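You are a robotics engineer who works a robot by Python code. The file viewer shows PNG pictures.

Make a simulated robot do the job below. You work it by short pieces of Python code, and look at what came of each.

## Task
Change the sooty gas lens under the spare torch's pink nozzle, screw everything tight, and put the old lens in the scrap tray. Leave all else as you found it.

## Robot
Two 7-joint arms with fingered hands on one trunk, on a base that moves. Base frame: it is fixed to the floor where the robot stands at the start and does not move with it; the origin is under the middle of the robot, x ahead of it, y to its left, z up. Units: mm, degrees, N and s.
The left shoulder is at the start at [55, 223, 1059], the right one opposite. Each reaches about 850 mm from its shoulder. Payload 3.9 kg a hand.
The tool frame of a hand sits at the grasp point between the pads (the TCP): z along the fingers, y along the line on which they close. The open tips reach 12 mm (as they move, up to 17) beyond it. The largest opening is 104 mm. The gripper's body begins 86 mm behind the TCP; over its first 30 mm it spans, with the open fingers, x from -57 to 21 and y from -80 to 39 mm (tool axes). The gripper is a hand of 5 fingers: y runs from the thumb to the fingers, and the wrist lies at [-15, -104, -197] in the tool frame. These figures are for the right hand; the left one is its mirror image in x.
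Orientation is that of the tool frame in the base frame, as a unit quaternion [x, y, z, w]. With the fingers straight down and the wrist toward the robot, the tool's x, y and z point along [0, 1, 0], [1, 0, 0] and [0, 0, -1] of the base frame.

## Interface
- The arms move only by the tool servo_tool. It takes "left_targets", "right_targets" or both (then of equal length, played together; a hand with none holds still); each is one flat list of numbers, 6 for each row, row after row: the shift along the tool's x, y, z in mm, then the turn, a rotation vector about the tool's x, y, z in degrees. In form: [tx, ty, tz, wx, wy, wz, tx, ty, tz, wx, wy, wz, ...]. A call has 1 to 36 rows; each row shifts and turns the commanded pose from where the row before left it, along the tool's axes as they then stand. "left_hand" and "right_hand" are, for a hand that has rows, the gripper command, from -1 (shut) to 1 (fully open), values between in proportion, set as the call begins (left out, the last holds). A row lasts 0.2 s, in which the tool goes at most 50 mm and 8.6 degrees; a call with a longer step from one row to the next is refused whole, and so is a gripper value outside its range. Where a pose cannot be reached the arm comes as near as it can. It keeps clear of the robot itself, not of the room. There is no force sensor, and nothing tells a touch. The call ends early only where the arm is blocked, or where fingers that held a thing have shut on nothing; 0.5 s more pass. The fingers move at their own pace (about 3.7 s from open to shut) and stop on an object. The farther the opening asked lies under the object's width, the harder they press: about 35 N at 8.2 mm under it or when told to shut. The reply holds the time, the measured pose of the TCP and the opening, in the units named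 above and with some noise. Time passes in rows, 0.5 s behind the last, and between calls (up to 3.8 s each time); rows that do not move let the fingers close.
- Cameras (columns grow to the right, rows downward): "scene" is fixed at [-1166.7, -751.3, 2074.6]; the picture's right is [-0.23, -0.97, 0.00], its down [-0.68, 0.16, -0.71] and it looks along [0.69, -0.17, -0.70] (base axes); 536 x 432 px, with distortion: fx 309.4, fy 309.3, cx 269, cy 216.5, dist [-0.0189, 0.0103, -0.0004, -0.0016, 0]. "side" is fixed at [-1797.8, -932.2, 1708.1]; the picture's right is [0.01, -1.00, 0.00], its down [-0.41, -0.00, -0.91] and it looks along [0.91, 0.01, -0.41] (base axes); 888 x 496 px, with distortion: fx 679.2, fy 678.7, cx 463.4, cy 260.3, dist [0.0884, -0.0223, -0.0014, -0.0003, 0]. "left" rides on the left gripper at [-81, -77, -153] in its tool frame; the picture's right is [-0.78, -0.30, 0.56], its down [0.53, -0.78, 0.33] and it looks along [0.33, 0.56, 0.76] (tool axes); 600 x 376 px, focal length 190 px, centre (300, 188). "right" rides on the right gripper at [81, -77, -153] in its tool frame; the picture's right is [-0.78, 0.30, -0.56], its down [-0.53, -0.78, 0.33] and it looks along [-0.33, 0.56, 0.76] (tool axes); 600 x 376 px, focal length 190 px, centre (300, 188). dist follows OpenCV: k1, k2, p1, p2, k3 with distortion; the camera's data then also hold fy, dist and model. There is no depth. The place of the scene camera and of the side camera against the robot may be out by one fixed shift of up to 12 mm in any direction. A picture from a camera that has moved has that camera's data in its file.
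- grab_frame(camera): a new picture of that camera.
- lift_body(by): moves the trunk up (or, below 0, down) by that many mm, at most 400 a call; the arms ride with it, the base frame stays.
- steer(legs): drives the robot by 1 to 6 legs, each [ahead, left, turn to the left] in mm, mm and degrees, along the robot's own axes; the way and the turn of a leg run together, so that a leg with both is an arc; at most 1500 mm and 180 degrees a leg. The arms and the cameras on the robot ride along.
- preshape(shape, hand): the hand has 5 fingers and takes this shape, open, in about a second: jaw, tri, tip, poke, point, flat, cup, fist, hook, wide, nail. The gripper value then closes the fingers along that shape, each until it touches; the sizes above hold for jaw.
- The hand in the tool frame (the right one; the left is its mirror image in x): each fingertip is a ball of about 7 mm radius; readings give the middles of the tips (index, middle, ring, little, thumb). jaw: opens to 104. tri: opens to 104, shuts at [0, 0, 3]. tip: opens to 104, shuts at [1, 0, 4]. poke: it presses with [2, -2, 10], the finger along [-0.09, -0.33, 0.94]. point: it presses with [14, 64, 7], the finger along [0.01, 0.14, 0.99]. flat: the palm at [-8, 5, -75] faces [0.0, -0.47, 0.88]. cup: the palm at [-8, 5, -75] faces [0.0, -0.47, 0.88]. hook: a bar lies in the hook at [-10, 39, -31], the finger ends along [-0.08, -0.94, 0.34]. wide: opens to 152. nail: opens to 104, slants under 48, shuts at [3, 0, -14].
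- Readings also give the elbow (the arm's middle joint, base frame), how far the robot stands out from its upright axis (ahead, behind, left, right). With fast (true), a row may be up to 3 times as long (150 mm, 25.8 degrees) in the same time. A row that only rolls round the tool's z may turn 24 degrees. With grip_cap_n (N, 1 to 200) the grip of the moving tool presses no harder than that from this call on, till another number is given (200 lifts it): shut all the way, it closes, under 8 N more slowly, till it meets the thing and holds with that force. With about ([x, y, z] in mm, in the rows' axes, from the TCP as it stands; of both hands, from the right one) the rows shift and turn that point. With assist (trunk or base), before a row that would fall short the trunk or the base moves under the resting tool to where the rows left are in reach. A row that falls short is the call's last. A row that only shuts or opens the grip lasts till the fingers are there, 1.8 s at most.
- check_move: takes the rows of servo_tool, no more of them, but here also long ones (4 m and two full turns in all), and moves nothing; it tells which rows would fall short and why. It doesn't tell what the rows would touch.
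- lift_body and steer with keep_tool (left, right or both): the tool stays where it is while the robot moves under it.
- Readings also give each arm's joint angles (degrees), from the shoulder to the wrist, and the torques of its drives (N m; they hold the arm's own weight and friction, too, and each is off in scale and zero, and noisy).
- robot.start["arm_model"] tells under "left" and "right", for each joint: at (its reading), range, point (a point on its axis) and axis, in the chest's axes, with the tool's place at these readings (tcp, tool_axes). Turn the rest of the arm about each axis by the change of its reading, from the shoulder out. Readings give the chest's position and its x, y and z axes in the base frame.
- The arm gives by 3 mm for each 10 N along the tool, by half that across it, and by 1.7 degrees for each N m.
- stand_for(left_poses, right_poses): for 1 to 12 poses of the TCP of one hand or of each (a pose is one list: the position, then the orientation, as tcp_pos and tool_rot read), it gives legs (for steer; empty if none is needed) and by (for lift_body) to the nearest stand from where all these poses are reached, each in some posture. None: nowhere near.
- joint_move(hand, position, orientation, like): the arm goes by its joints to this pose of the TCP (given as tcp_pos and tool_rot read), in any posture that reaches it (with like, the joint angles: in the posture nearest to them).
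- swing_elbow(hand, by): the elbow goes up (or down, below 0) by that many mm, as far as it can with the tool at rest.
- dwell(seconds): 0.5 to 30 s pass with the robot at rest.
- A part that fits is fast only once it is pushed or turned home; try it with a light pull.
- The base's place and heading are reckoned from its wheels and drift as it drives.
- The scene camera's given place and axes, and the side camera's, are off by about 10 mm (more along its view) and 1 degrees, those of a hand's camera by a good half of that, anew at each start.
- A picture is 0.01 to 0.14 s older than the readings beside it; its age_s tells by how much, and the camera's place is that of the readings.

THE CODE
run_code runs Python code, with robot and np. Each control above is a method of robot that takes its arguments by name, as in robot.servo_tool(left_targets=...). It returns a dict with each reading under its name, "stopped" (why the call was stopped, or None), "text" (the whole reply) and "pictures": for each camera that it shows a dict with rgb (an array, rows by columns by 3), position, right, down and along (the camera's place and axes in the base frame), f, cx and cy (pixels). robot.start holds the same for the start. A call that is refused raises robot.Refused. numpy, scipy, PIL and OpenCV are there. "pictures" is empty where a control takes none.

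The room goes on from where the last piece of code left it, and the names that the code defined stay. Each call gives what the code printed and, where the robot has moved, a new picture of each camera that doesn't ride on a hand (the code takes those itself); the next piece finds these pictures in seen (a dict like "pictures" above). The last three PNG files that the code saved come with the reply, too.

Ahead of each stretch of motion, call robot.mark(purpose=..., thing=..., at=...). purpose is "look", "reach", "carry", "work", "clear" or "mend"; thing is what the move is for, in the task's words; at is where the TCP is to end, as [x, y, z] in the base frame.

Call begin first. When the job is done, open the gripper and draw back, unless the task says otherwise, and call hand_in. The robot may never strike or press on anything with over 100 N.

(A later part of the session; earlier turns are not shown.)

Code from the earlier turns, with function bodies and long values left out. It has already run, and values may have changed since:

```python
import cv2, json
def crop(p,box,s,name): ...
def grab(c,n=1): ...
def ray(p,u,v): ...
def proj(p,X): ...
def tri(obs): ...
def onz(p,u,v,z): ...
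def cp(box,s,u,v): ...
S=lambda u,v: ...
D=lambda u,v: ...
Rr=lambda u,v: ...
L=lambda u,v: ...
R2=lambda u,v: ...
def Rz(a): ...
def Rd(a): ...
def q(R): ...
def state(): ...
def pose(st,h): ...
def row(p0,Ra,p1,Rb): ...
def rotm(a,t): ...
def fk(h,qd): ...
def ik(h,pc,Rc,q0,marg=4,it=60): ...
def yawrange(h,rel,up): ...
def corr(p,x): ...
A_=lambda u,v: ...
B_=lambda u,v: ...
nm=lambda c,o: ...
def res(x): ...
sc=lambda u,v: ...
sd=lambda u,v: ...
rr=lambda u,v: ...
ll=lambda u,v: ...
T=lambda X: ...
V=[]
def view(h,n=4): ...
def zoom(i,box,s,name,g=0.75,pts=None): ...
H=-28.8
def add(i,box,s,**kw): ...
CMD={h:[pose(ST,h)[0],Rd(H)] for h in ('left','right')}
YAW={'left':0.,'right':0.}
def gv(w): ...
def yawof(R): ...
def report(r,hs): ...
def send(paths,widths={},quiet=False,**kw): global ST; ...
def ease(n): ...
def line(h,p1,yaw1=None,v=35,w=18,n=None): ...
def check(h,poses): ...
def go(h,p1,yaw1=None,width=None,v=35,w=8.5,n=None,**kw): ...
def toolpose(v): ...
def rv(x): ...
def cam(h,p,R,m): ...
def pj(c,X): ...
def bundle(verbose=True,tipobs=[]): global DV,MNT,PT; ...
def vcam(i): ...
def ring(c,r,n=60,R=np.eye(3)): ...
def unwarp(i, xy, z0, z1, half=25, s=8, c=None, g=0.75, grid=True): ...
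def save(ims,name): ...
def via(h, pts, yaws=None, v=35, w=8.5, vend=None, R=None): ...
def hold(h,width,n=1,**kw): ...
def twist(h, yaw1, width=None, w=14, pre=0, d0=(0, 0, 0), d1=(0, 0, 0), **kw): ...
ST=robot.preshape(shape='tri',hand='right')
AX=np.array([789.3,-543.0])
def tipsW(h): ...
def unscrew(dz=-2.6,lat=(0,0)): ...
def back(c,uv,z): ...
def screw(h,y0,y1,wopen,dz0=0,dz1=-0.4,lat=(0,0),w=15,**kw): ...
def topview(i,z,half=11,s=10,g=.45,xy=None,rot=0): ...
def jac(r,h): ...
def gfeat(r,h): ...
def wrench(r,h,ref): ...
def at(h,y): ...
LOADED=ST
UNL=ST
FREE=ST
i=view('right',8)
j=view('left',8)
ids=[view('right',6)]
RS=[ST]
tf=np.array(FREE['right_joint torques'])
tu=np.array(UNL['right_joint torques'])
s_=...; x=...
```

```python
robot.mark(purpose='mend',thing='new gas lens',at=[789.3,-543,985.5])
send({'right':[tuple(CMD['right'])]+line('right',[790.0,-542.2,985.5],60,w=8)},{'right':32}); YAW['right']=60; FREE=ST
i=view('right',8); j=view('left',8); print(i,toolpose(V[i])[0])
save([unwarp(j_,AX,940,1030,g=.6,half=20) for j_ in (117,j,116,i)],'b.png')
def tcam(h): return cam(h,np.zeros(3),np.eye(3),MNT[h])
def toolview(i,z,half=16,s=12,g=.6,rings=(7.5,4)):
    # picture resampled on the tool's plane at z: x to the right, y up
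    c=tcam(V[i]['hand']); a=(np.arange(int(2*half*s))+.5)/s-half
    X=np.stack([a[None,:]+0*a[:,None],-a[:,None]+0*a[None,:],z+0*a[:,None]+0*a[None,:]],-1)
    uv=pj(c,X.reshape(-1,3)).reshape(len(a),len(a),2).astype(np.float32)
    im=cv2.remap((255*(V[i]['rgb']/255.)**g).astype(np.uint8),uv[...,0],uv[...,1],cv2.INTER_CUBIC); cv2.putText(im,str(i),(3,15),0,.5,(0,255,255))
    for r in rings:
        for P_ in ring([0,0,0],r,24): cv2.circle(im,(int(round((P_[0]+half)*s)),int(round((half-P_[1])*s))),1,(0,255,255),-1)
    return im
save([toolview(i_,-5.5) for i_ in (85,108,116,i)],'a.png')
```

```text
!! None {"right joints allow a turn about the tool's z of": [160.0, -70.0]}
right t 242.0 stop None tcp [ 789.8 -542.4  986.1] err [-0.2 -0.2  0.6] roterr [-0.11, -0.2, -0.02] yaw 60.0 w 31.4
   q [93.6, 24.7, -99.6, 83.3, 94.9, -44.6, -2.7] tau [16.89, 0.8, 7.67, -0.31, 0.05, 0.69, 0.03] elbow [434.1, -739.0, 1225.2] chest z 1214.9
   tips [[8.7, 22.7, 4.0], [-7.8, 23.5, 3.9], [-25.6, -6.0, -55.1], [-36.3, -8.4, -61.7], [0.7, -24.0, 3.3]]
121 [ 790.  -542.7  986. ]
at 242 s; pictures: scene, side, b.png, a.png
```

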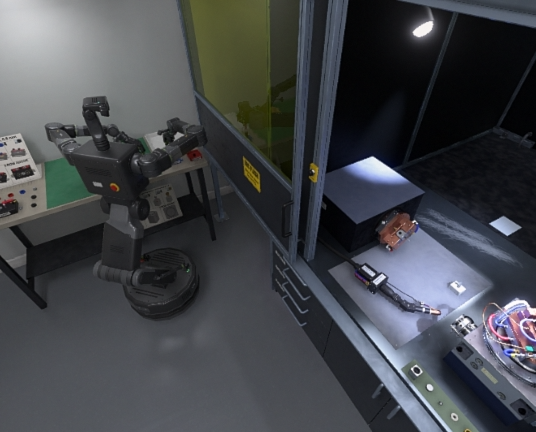

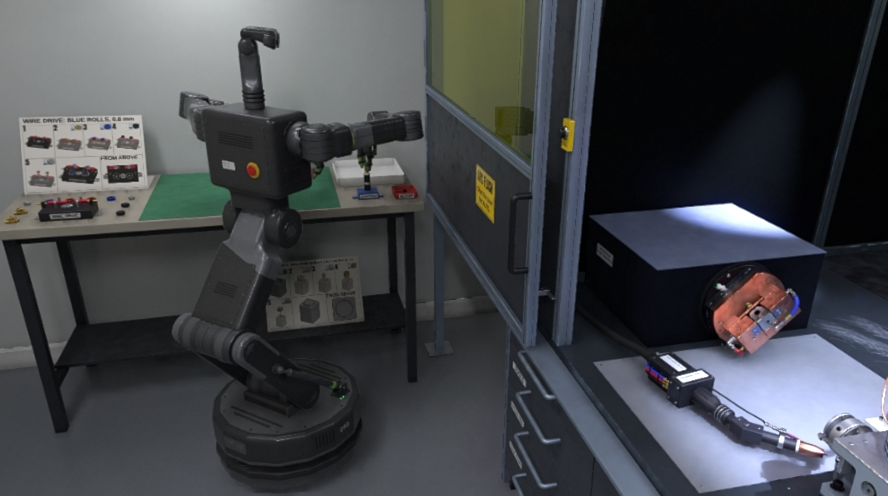

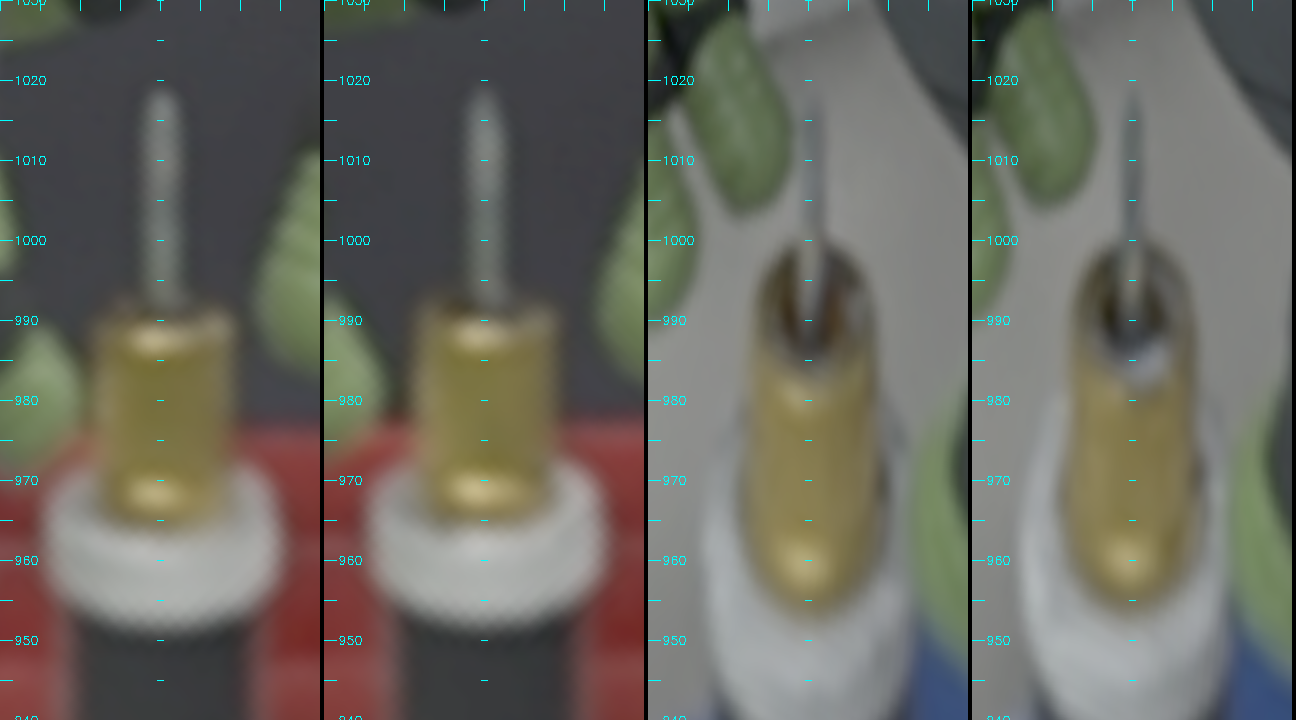

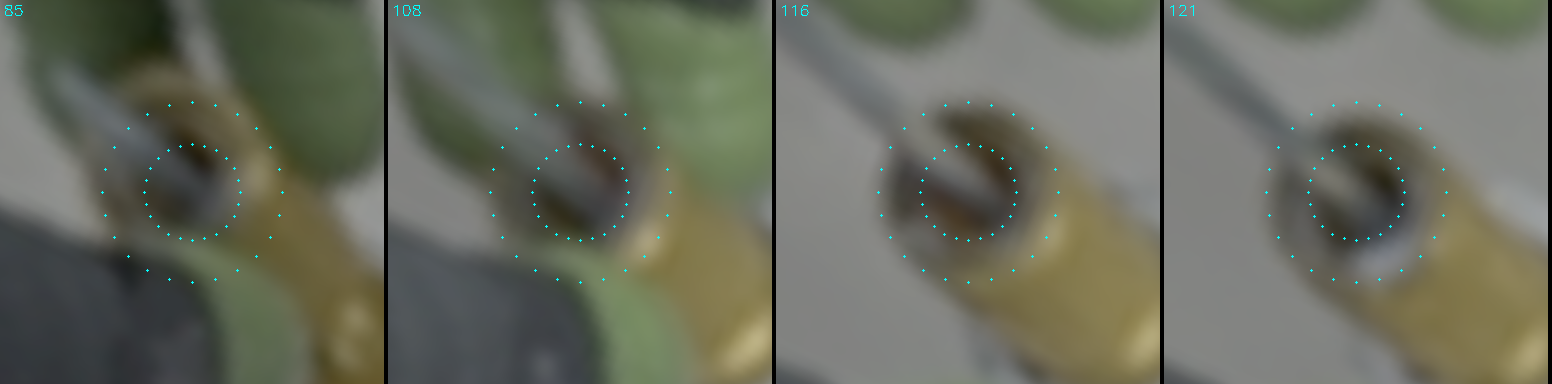

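```python
robot.mark(purpose='work',thing='new gas lens',at=[789.3,-543,985.5])
twist('right',47,width=0,w=5,pre=1,grip_cap_n=21); i=view('right',8)
tf=np.array(FREE['right_joint torques'])
def wr(r):
    y=yawof(pose(r,'right')[1]); x,s_=wrench(r,'right',tf+(tu-tf)*(60-y)/15); print(round(y),x[:3],round(x[5],3))
wr(ST)
save([toolview(i_,-5.5,half=22,s=9) for i_ in (121,108,114,i)],'a.png')
```

```text
!! None {"right joints allow a turn about the tool's z of": [150.0, -90.0]}
right t 244.6 stop None tcp [ 789.1 -541.6  985.2] err [-0.9  0.6 -0.3] roterr [-0.2, -0.28, -0.13] yaw 46.9 w 4.2
   q [97.1, 24.4, -104.6, 88.2, 82.3, -42.8, 22.6] tau [17.36, 0.48, 7.47, -1.59, -0.48, 0.65, 0.01] elbow [434.8, -740.4, 1240.4] chest z 1215.0
   tips [[8.8, 6.6, 4.2], [-8.0, 9.1, 4.5], [-25.0, -5.5, -65.3], [-36.6, -5.8, -69.8], [-2.5, -11.3, 3.2]]
47 [-1.8  0.7 -0.4] 0.004
at 245 s; pictures: scene, side, a.png
```

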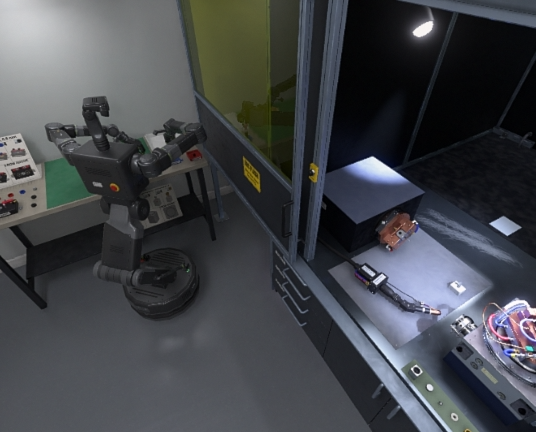

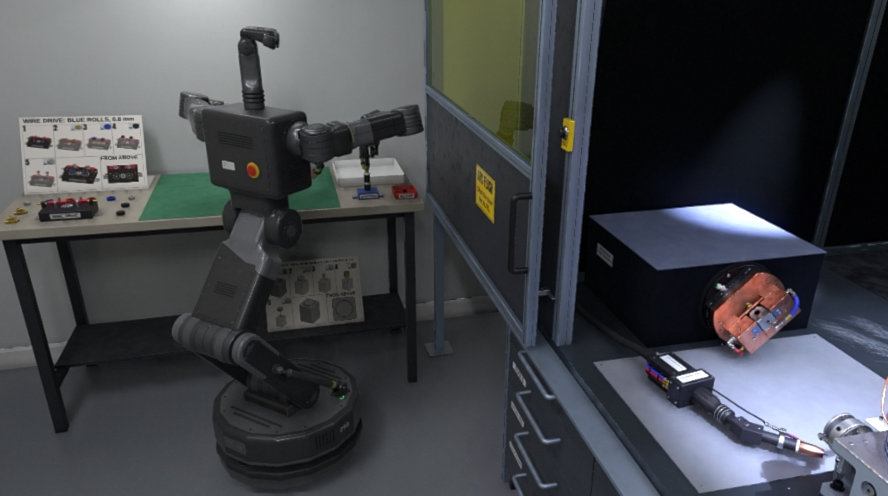

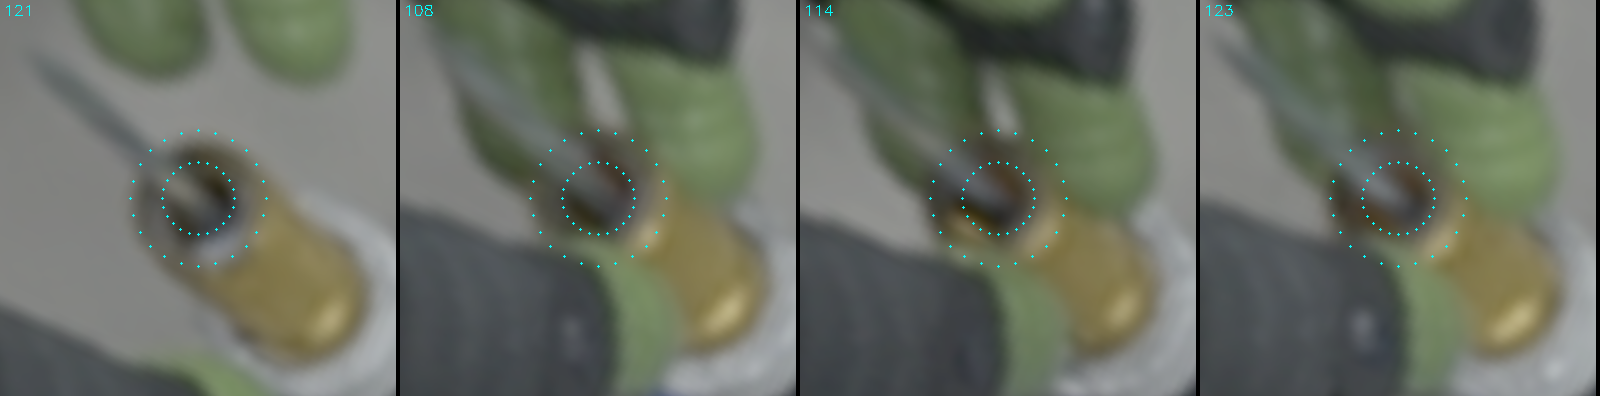

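```python
twist('right',36,w=6); i=view('right',8); wr(ST)
save([toolview(i_,-5.5,half=22,s=9) for i_ in (121,123,i,115)],'a.png')
```

```text
!! None {"right joints allow a turn about the tool's z of": [140.0, -100.0]}
right t 245.5 stop None tcp [ 789.6 -542.   985. ] err [-0.4  0.2 -0.5] roterr [-0.07, -0.25, 0.18] yaw 36.2 w 3.8
   q [98.3, 23.5, -106.0, 90.9, 72.4, -46.1, 41.7] tau [17.47, 0.74, 6.69, -1.38, -0.75, 0.28, 0.11] elbow [439.0, -731.6, 1247.5] chest z 1215.0
   tips [[9.0, 7.8, 4.3], [-9.2, 8.4, 4.1], [-25.0, -3.9, -66.3], [-37.8, -6.7, -71.3], [-3.4, -13.7, 2.6]]
36 [-2.2  0.  -0.4] 0.118
at 246 s; pictures: scene, side, a.png
```

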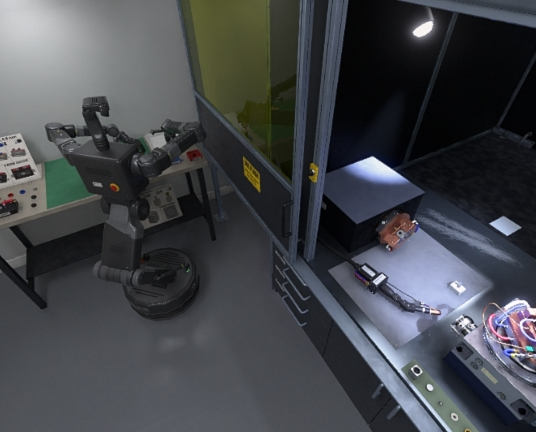

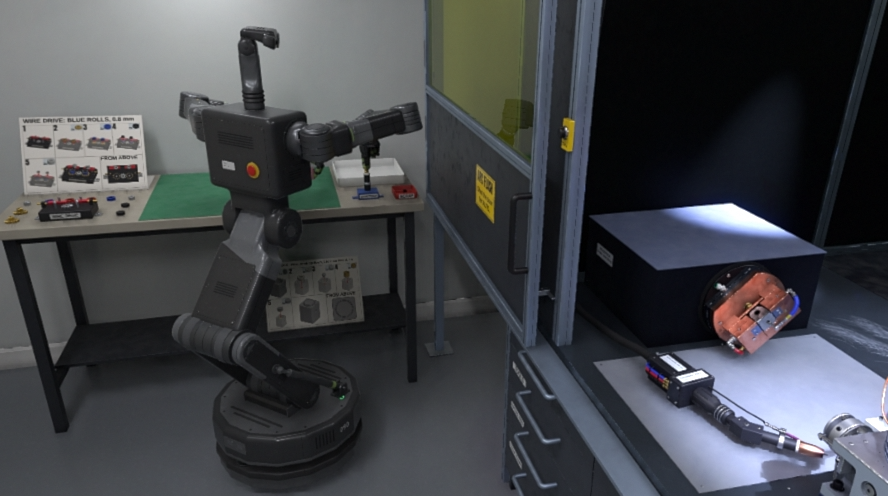

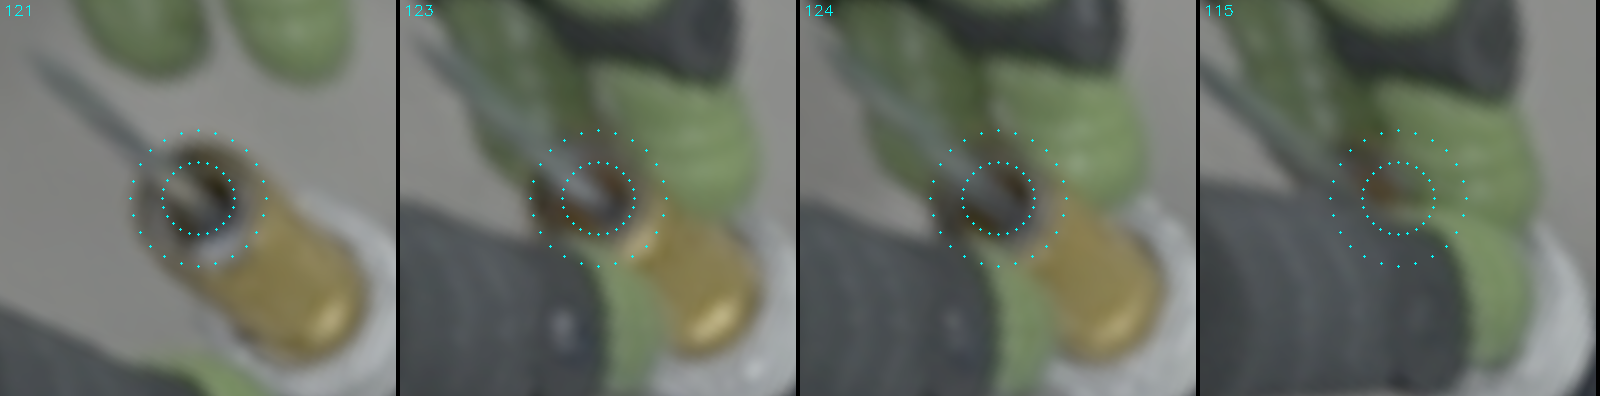

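```python
twist('right',24,width=0,w=6,grip_cap_n=27); L1=ST; i=view('right',6)
robot.mark(purpose='clear',thing='new gas lens',at=[789.3,-543,1045])
hold('right',34,1); k=view('right',8); j=view('left',8)
x,s_=wrench(L1,'right',np.array(ST['right_joint torques'])); print(x[:3],x[5])
save([toolview(i_,-5.5,half=22,s=9) for i_ in (124,i,k)],'a.png')
save([unwarp(j_,AX,940,1030,g=.6,half=20) for j_ in (33,j,34,k)],'b.png')
```

```text
!! None {"right joints allow a turn about the tool's z of": [130.0, -110.0]}
right t 246.4 stop None tcp [ 786.9 -544.8  985.6] err [-3.1 -2.6  0.1] roterr [-0.16, 0.17, 0.02] yaw 24.0 w 2.8
   q [99.0, 21.5, -107.3, 92.8, 64.4, -52.5, 60.1] tau [17.61, -0.7, 8.73, -1.58, -1.05, 1.37, 0.25] elbow [443.9, -724.8, 1254.7] chest z 1218.4
   tips [[2.0, 13.0, 5.0], [-10.5, -3.6, -2.4], [-25.0, -3.9, -66.3], [-37.8, -6.7, -71.3], [-3.7, -8.6, 1.8]]
!! None {"right joints allow a turn about the tool's z of": [130.0, -110.0]}
right t 248.2 stop None tcp [ 789.4 -544.5  985.6] err [-0.6 -2.3  0.1] roterr [-0.08, 0.08, 0.18] yaw 24.2 w 33.5
   q [99.0, 21.3, -107.2, 92.5, 64.5, -52.5, 60.1] tau [16.72, 0.74, 6.99, -0.78, -0.6, 0.32, 0.08] elbow [446.0, -725.3, 1256.5] chest z 1218.1
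   tips [[7.3, 24.1, 4.0], [-7.8, 23.9, 3.9], [-24.9, -5.3, -56.2], [-35.8, -7.3, -62.0], [0.4, -25.3, 3.5]]
[ 2.7  5.7 -0.1] 0.0019132119698761262
at 248 s; pictures: scene, side, a.png, b.png
```

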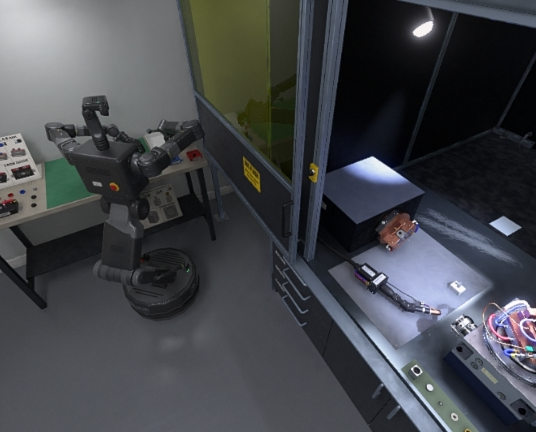

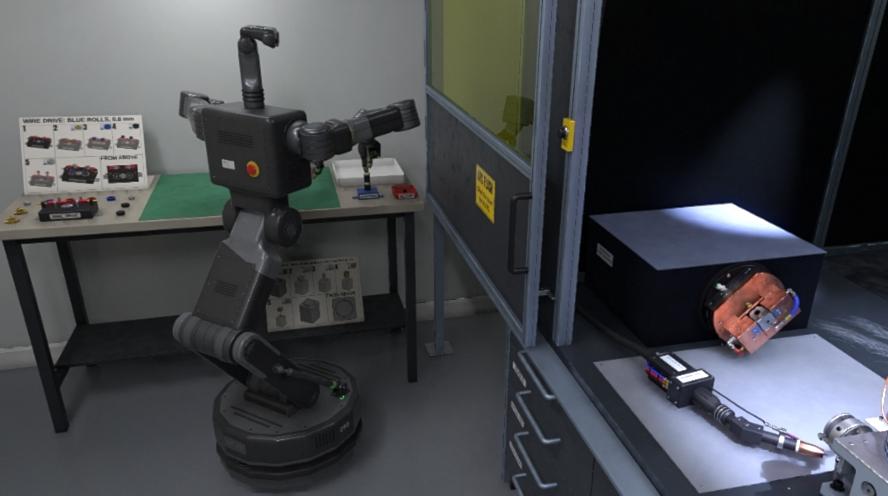

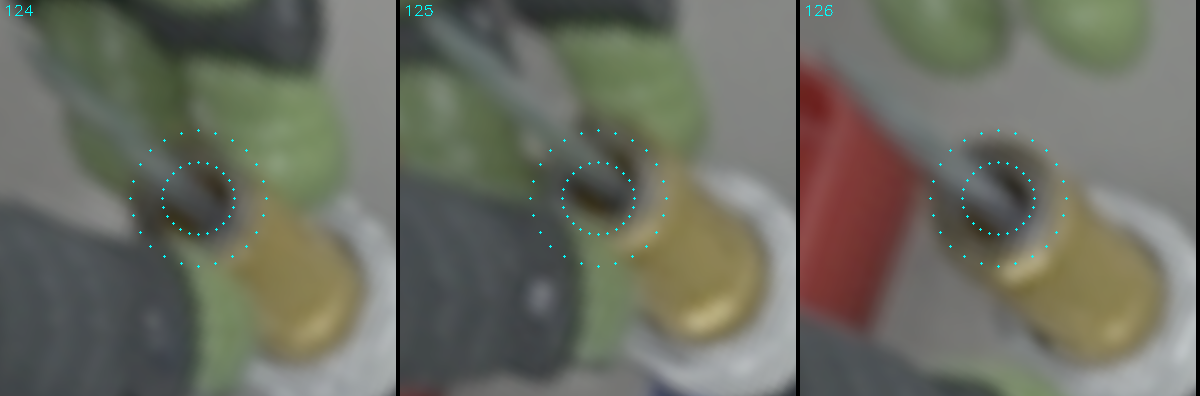

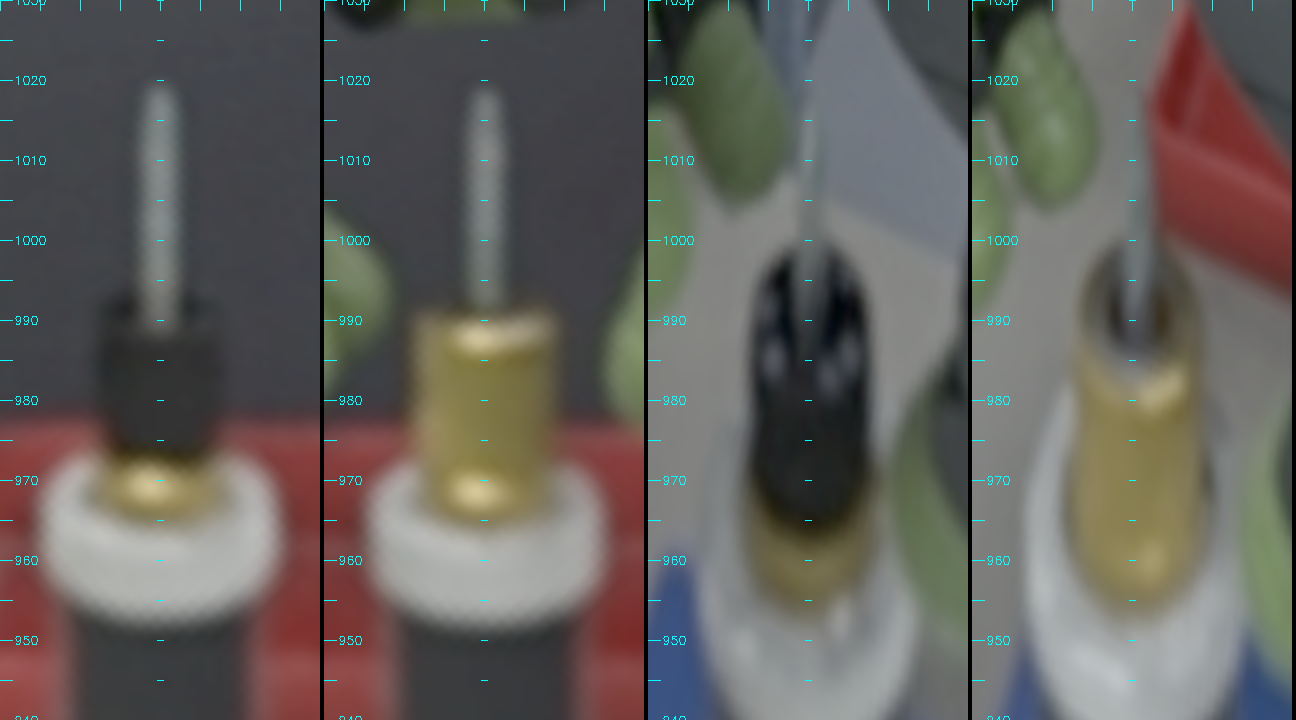

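```python
p=CMD['right'][0].copy()
check('right',[([p[0],p[1],1045],24),([710,-620,1060],35),([600,-700,965],49)])
check('left',[([787,-370,1040],-30),([788,-470,1062],20),([790.6,-543.2,1048],55)])
pr=via('right',[[p[0],p[1],1045],[770,-560,1062],[710,-620,1055],[600,-700,965]],[24,27,35,49],v=[16,30,38,38])
pl=[tuple(CMD['left'])]*5+via('left',[[787,-370,1040],[788,-470,1062],[790.3,-535,1058],[790.6,-543.2,1048]],[-30,15,48,55],v=30)
n=max(len(pr),len(pl)); pr+=[pr[-1]]*(n-len(pr)); pl+=[pl[-1]]*(n-len(pl)); print(n)
robot.mark(purpose='carry',thing='pink nozzle',at=[789.3,-543,1048])
send({'left':pl,'right':pr}); YAW['left']=55; YAW['right']=49
i=view('left',8); j=view('right',8); print(i,toolpose(V[i])[0],toolpose(V[29])[0])
save([zoom(i_,(270,190,370,265),8,None) for i_ in (29,i)],'a.png')
save([unwarp(j_,AX,950,1090,g=.6,s=6) for j_ in (29,i,j)],'b.png'); zoom(j,(0,0,600,376),2,'c.png');
```

```text
every row is in reach
right fingertips at the last pose, as now bent (base frame): [[619.0, -685.0, 961.0], [625.0, -700.0, 961.0], [602.0, -726.0, 1021.0], [604.0, -737.0, 1027.0], [576.0, -709.0, 962.0]]
left hand would fall short: row 3 (row 3: the arm would meet the other arm; short by 45.0 mm and 21.0 degrees; the last pose is in reach with the trunk moved by -100.0 mm; with assist the robot looks for a place from which the rows are in reach)
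left fingertips at the last pose, as now bent (base frame): [[806.0, -546.0, 1044.0], [799.0, -531.0, 1044.0], [775.0, -523.0, 1114.0], [768.0, -513.0, 1118.0], [774.0, -552.0, 1045.0]]
21
!! None {"left joints allow a turn about the tool's z of": [190.0, -50.0], "right joints allow a turn about the tool's z of": [160.0, -170.0]}
left t 253.6 stop None tcp [ 789.6 -545.2 1048.3] err [-1.  -2.   0.3] roterr [0.22, 0.13, -0.11] yaw 54.9 w 14.5
   q [101.2, -1.0, -100.7, 69.4, 72.6, -104.1, 121.3] tau [17.55, 0.72, 6.36, -1.53, -0.72, -0.32, 0.15] elbow [707.4, -272.1, 1275.4] chest z 1219.9
   tips [[-10.1, 13.4, 3.6], [8.7, 13.1, 3.2], [25.6, -4.4, -66.3], [37.0, -5.7, -70.2], [-1.1, -16.8, 3.4]]
right t 253.6 stop None tcp [ 599.3 -701.8  962.7] err [-0.7 -1.8 -2.3] roterr [0.16, 0.03, -0.09] yaw 48.9 w 33.2
   q [95.9, 65.5, -107.1, 111.1, 90.8, -40.5, -5.2] tau [11.04, -0.85, 7.07, 0.81, -0.11, 0.75, 0.12] elbow [216.7, -814.2, 1229.2] chest z 1219.9
   tips [[7.3, 24.1, 4.0], [-7.8, 23.9, 3.9], [-24.6, -7.0, -55.8], [-35.8, -7.3, -62.0], [0.4, -25.3, 3.5]]
128 [ 789.7 -545.  1047.7] [ 790.1 -543.8 1051.4]
at 254 s; pictures: scene, side, a.png, b.png, c.png
```

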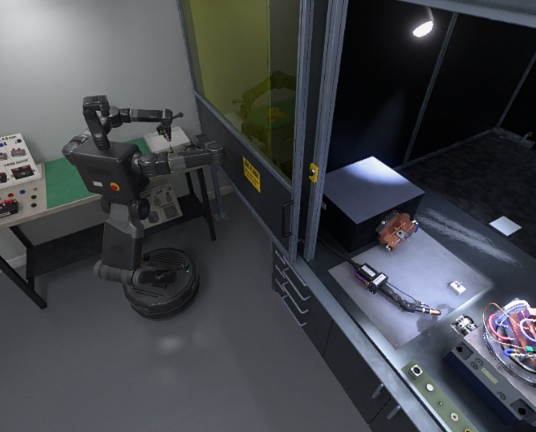

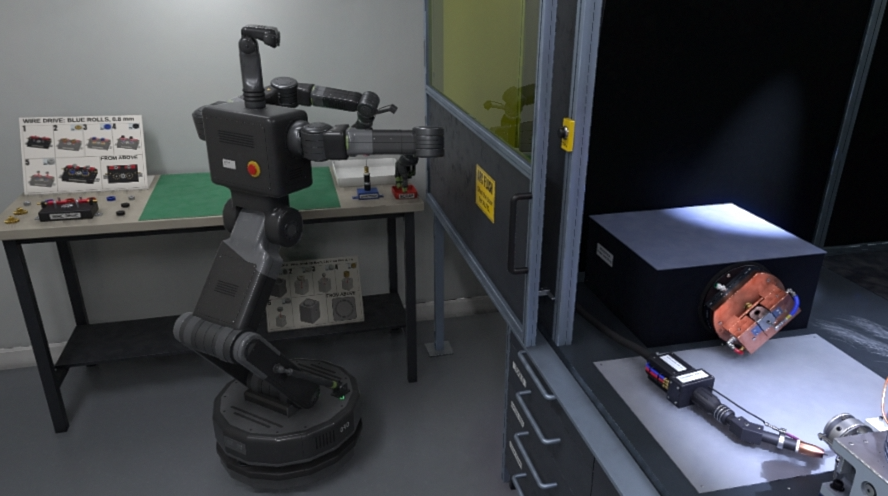

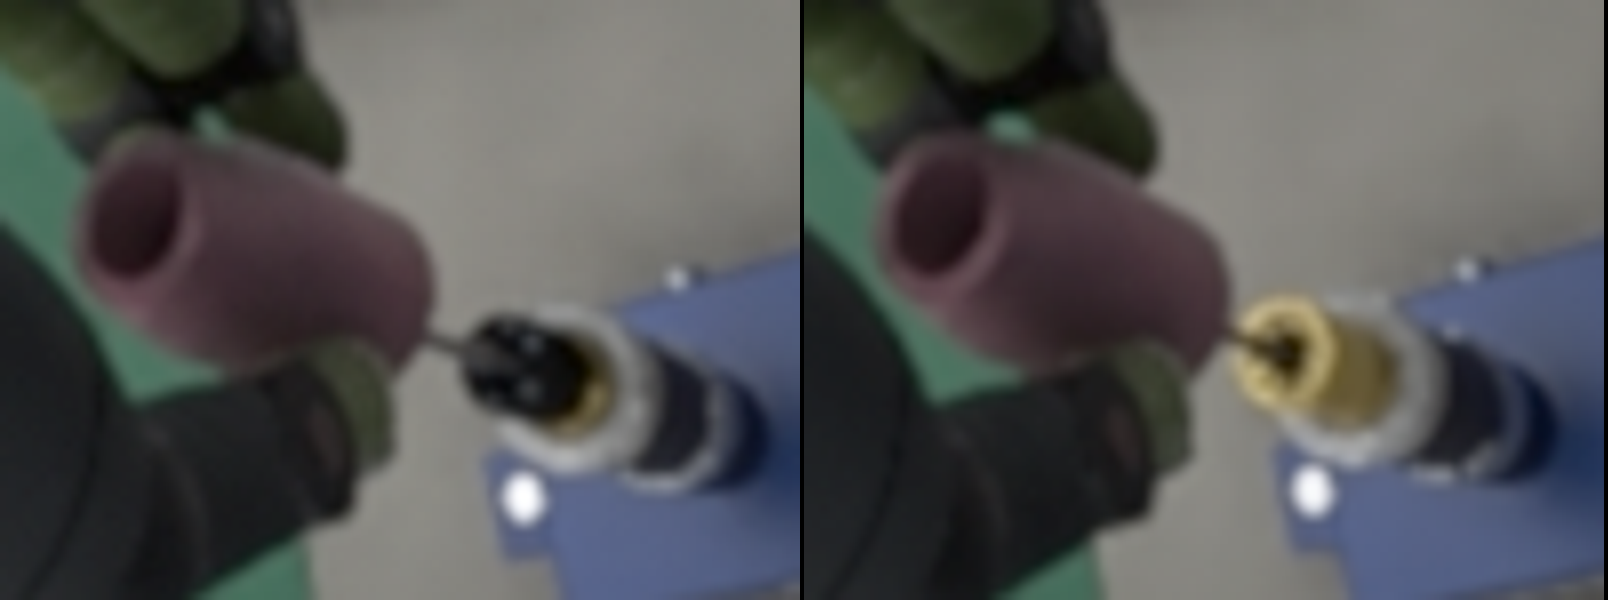

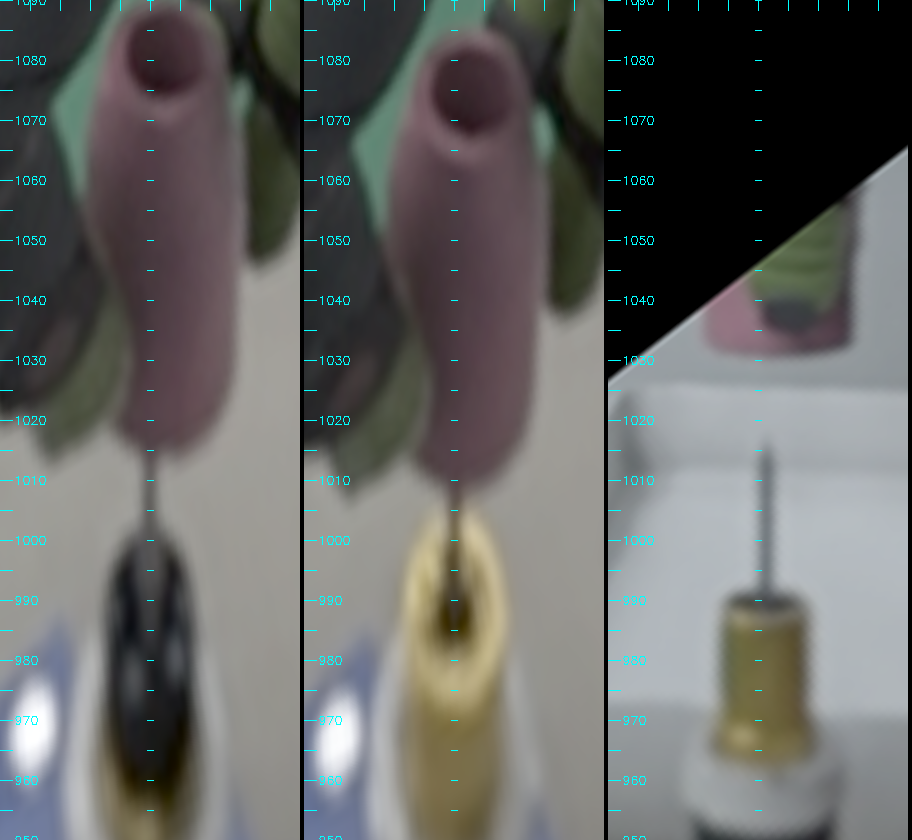

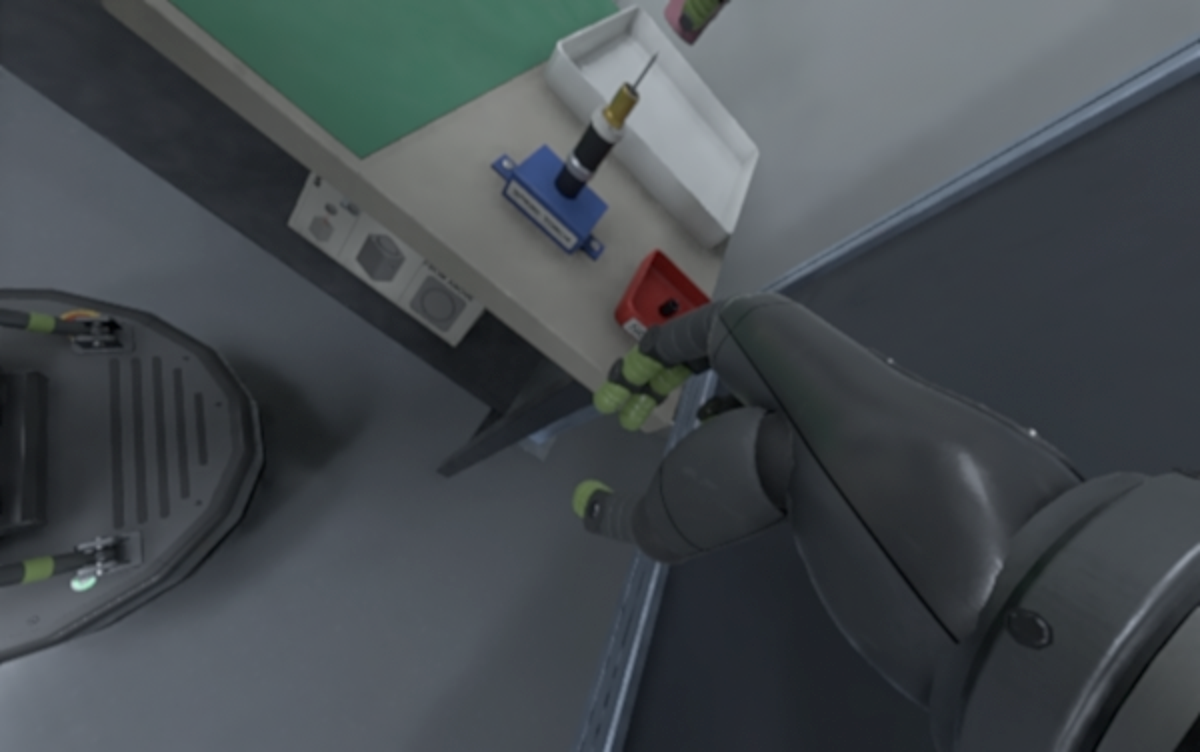

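```python
TL=rv([0,-2.5,0]); OFF=np.array([0.8,-0.3,0]); CEN=np.r_[AX+[0.9,1.3],0]
def npose(z,y,k=1.):
    R=Rd(H+y); return (CEN+[0,0,z]+k*(R@OFF),R@rv([0,-2.5*k,0]))
robot.mark(purpose='carry',thing='pink nozzle',at=[789.3,-543,986])
path=[npose(1046,55,.6)]+[npose(1046-34*s,55+13*s) for s in ease(5)]
send({'left':path}); YAW['left']=68
i=view('left',8); j=view('right',8); print(i,toolpose(V[i])[0])
save([unwarp(j_,AX,950,1060,g=.6,s=8) for j_ in (i,j)],'b.png')
```

```text
!! None {"left joints allow a turn about the tool's z of": [210.0, -40.0]}
left t 255.3 stop None tcp [ 790.1 -540.1 1011.2] err [ 0.6  1.2 -0.8] roterr [0.34, -0.2, -0.37] yaw 67.6 w 14.8
   q [95.9, -3.0, -99.8, 65.5, 70.5, -107.8, 133.4] tau [17.79, -0.59, 5.99, -0.97, -0.62, -0.3, 0.09] elbow [707.2, -286.1, 1244.7] chest z 1217.5
   tips [[-7.4, 15.2, 3.7], [10.3, 13.4, 3.8], [25.6, -4.4, -66.3], [37.0, -5.7, -70.2], [-1.2, -18.0, 3.0]]
130 [ 790.1 -539.8 1012.2]
at 255 s; pictures: scene, side, b.png
```

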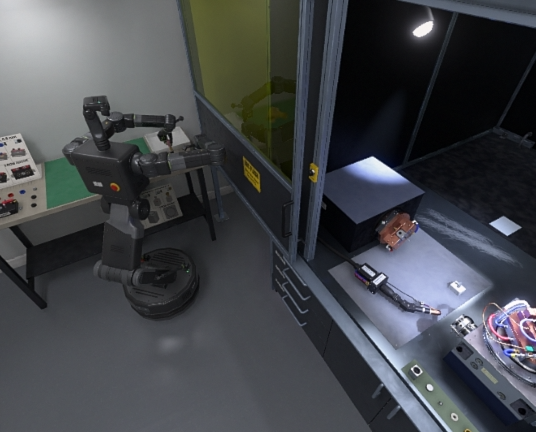

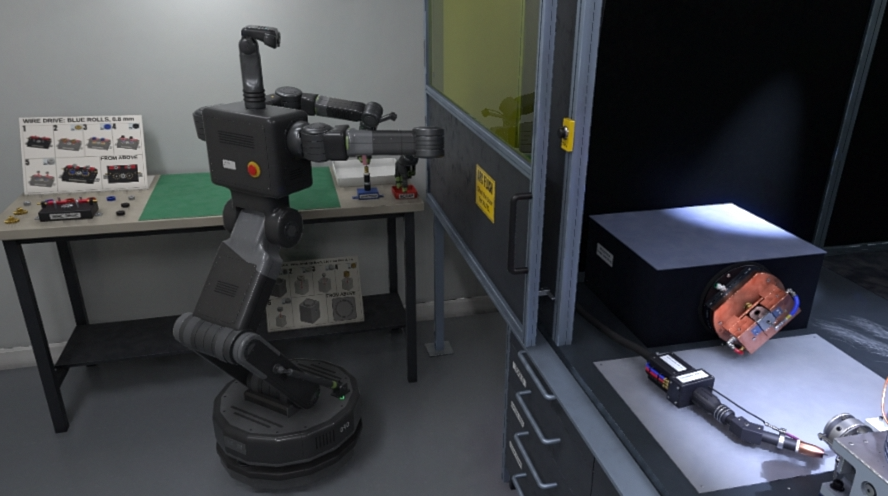

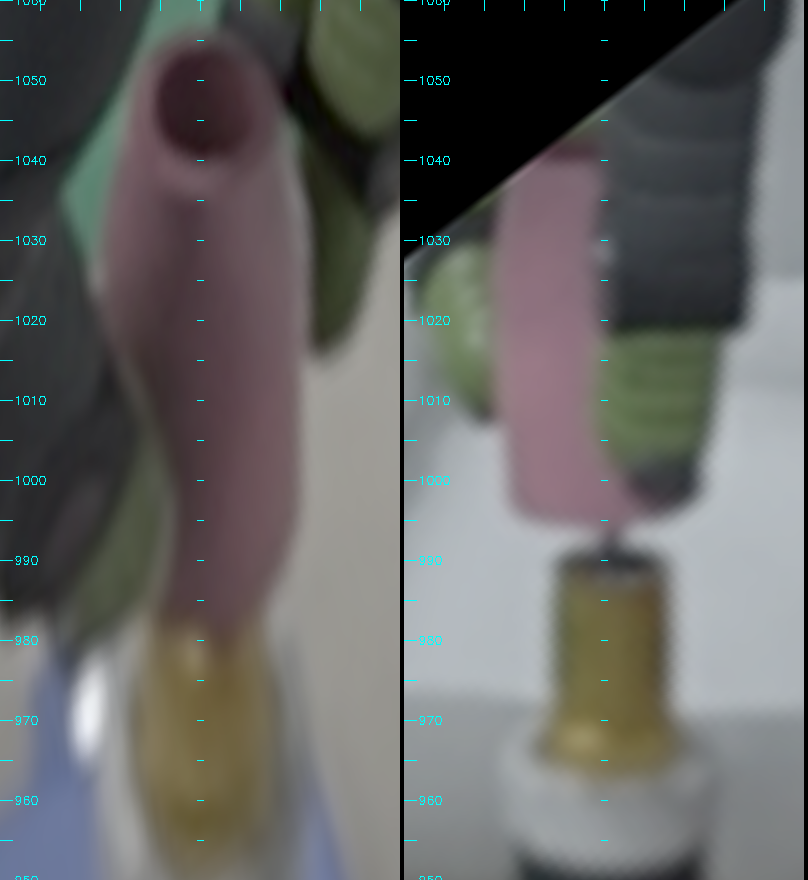

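```python
CEN=CEN+[0.2,-0.4,0]
send({'left':[npose(1012-26*s,68+2*s,1-0.35*s) for s in ease(7)]}); YAW['left']=70
i=view('left',8); j=view('right',8); print(i,toolpose(V[i])[0])
save([unwarp(j_,AX,940,1040,g=.6,s=8) for j_ in (22,i,23,j)],'b.png')
```

```text
!! None {"left joints allow a turn about the tool's z of": [210.0, -40.0]}
left t 257.0 stop None tcp [ 789.2 -542.6  986.3] err [-0.7 -0.8  0.3] roterr [0.09, -0.05, -0.02] yaw 70.0 w 13.5
   q [92.9, -4.6, -100.5, 62.0, 69.7, -107.1, 134.2] tau [17.27, -1.81, 5.48, -0.63, -0.24, -0.54, 0.19] elbow [700.0, -292.5, 1225.6] chest z 1217.5
   tips [[-9.2, 13.5, 4.1], [9.9, 14.4, 4.1], [25.6, -4.4, -66.3], [37.0, -5.7, -70.2], [2.7, -17.3, 1.9]]
132 [ 789.6 -542.3  986.4]
at 257 s; pictures: scene, side, b.png
```

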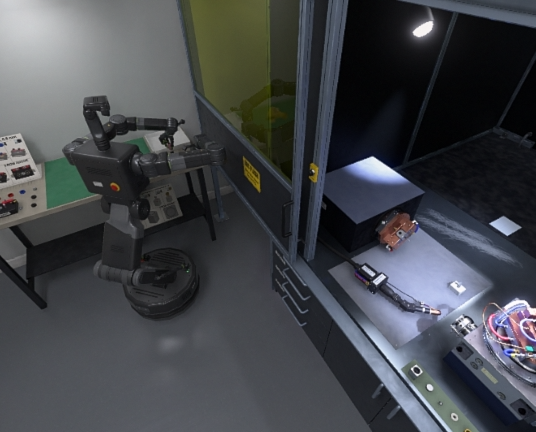

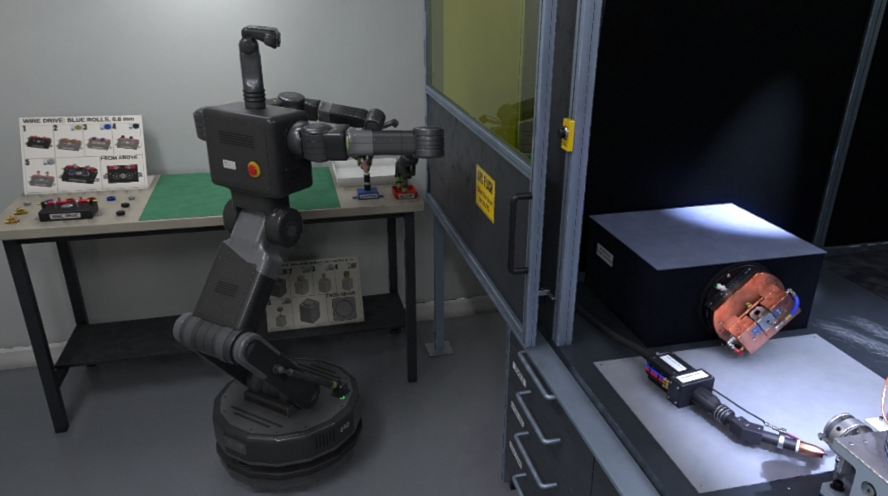

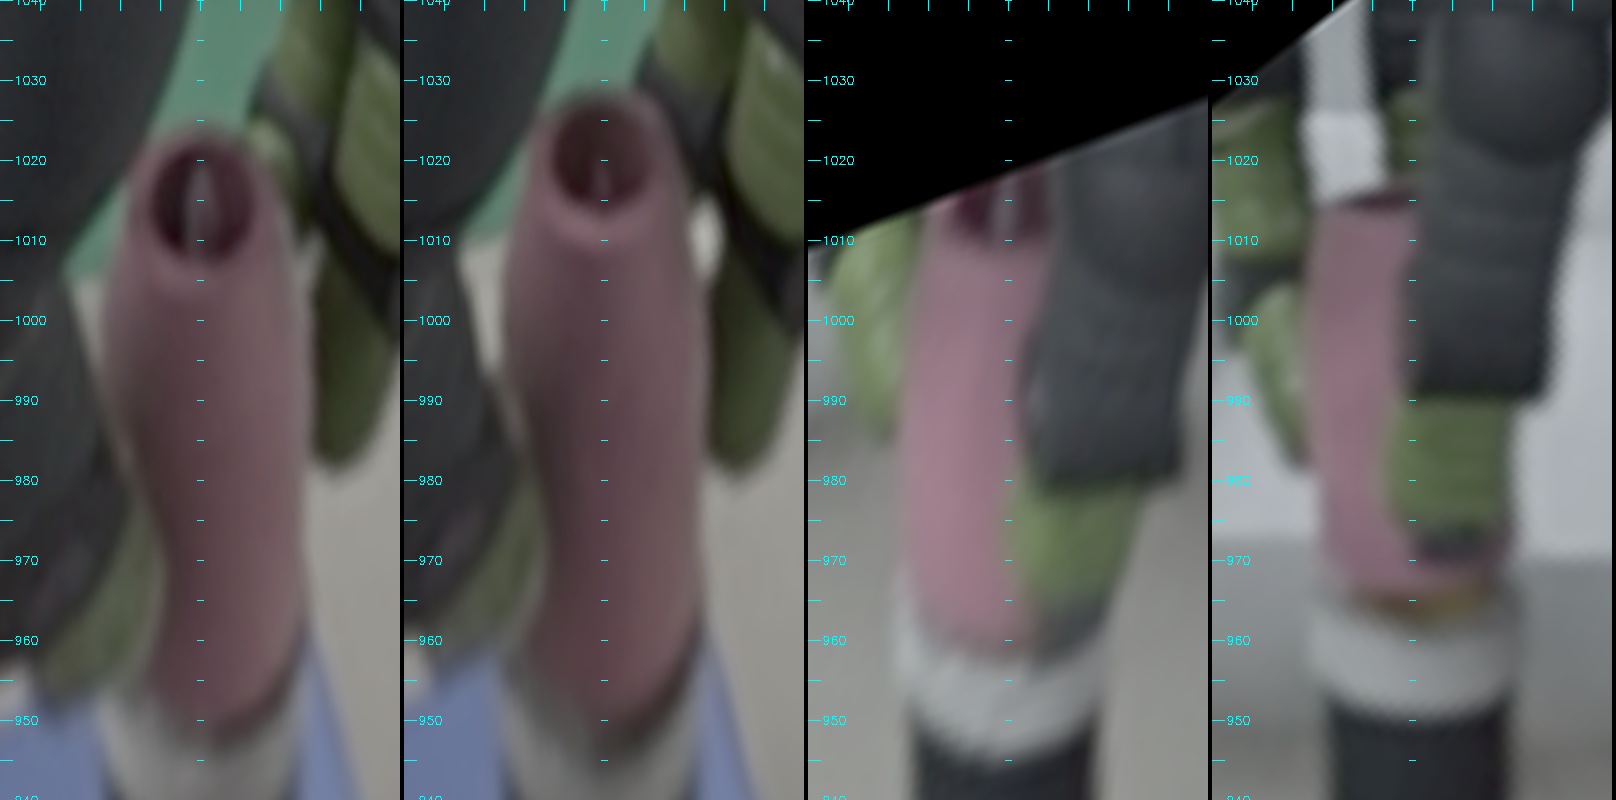

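```python
robot.mark(purpose='work',thing='pink nozzle',at=[789.3,-543,984])
p=CMD['left'][0]+[0.3,-0.3,0]; TT=np.array([-1.6,0.6,0])
send({'left':[(p+[0,0,-0.3],Rd(H+70)@rv([-0.8,-0.5,0])),(p+[0,0,-1],Rd(H+70)@rv(TT)),(p+[0,0,-2.2],Rd(H+69)@rv(TT))]}); YAW['left']=69
i=view('left',8); j=view('right',8); print(i,toolpose(V[i])[0])
save([unwarp(j_,AX,940,1040,g=.6,s=8) for j_ in (22,i,133,j)],'b.png')
```

```text
!! None {"left joints allow a turn about the tool's z of": [200.0, -30.0]}
left t 257.9 stop None tcp [ 789.3 -543.2  986.1] err [-0.9 -1.1  2.3] roterr [0.18, -0.19, -0.26] yaw 68.7 w 14.7
   q [92.8, -6.5, -101.4, 58.8, 69.5, -108.1, 130.9] tau [15.97, -0.2, 4.52, -0.4, 0.33, -1.02, -0.09] elbow [693.5, -301.3, 1225.8] chest z 1218.1
   tips [[-6.7, 14.5, 4.6], [9.9, 14.4, 4.1], [25.6, -4.4, -66.3], [37.0, -5.7, -70.2], [1.5, -17.8, 2.4]]
134 [ 790.1 -543.5  986.2]
at 258 s; pictures: scene, side, b.png
```

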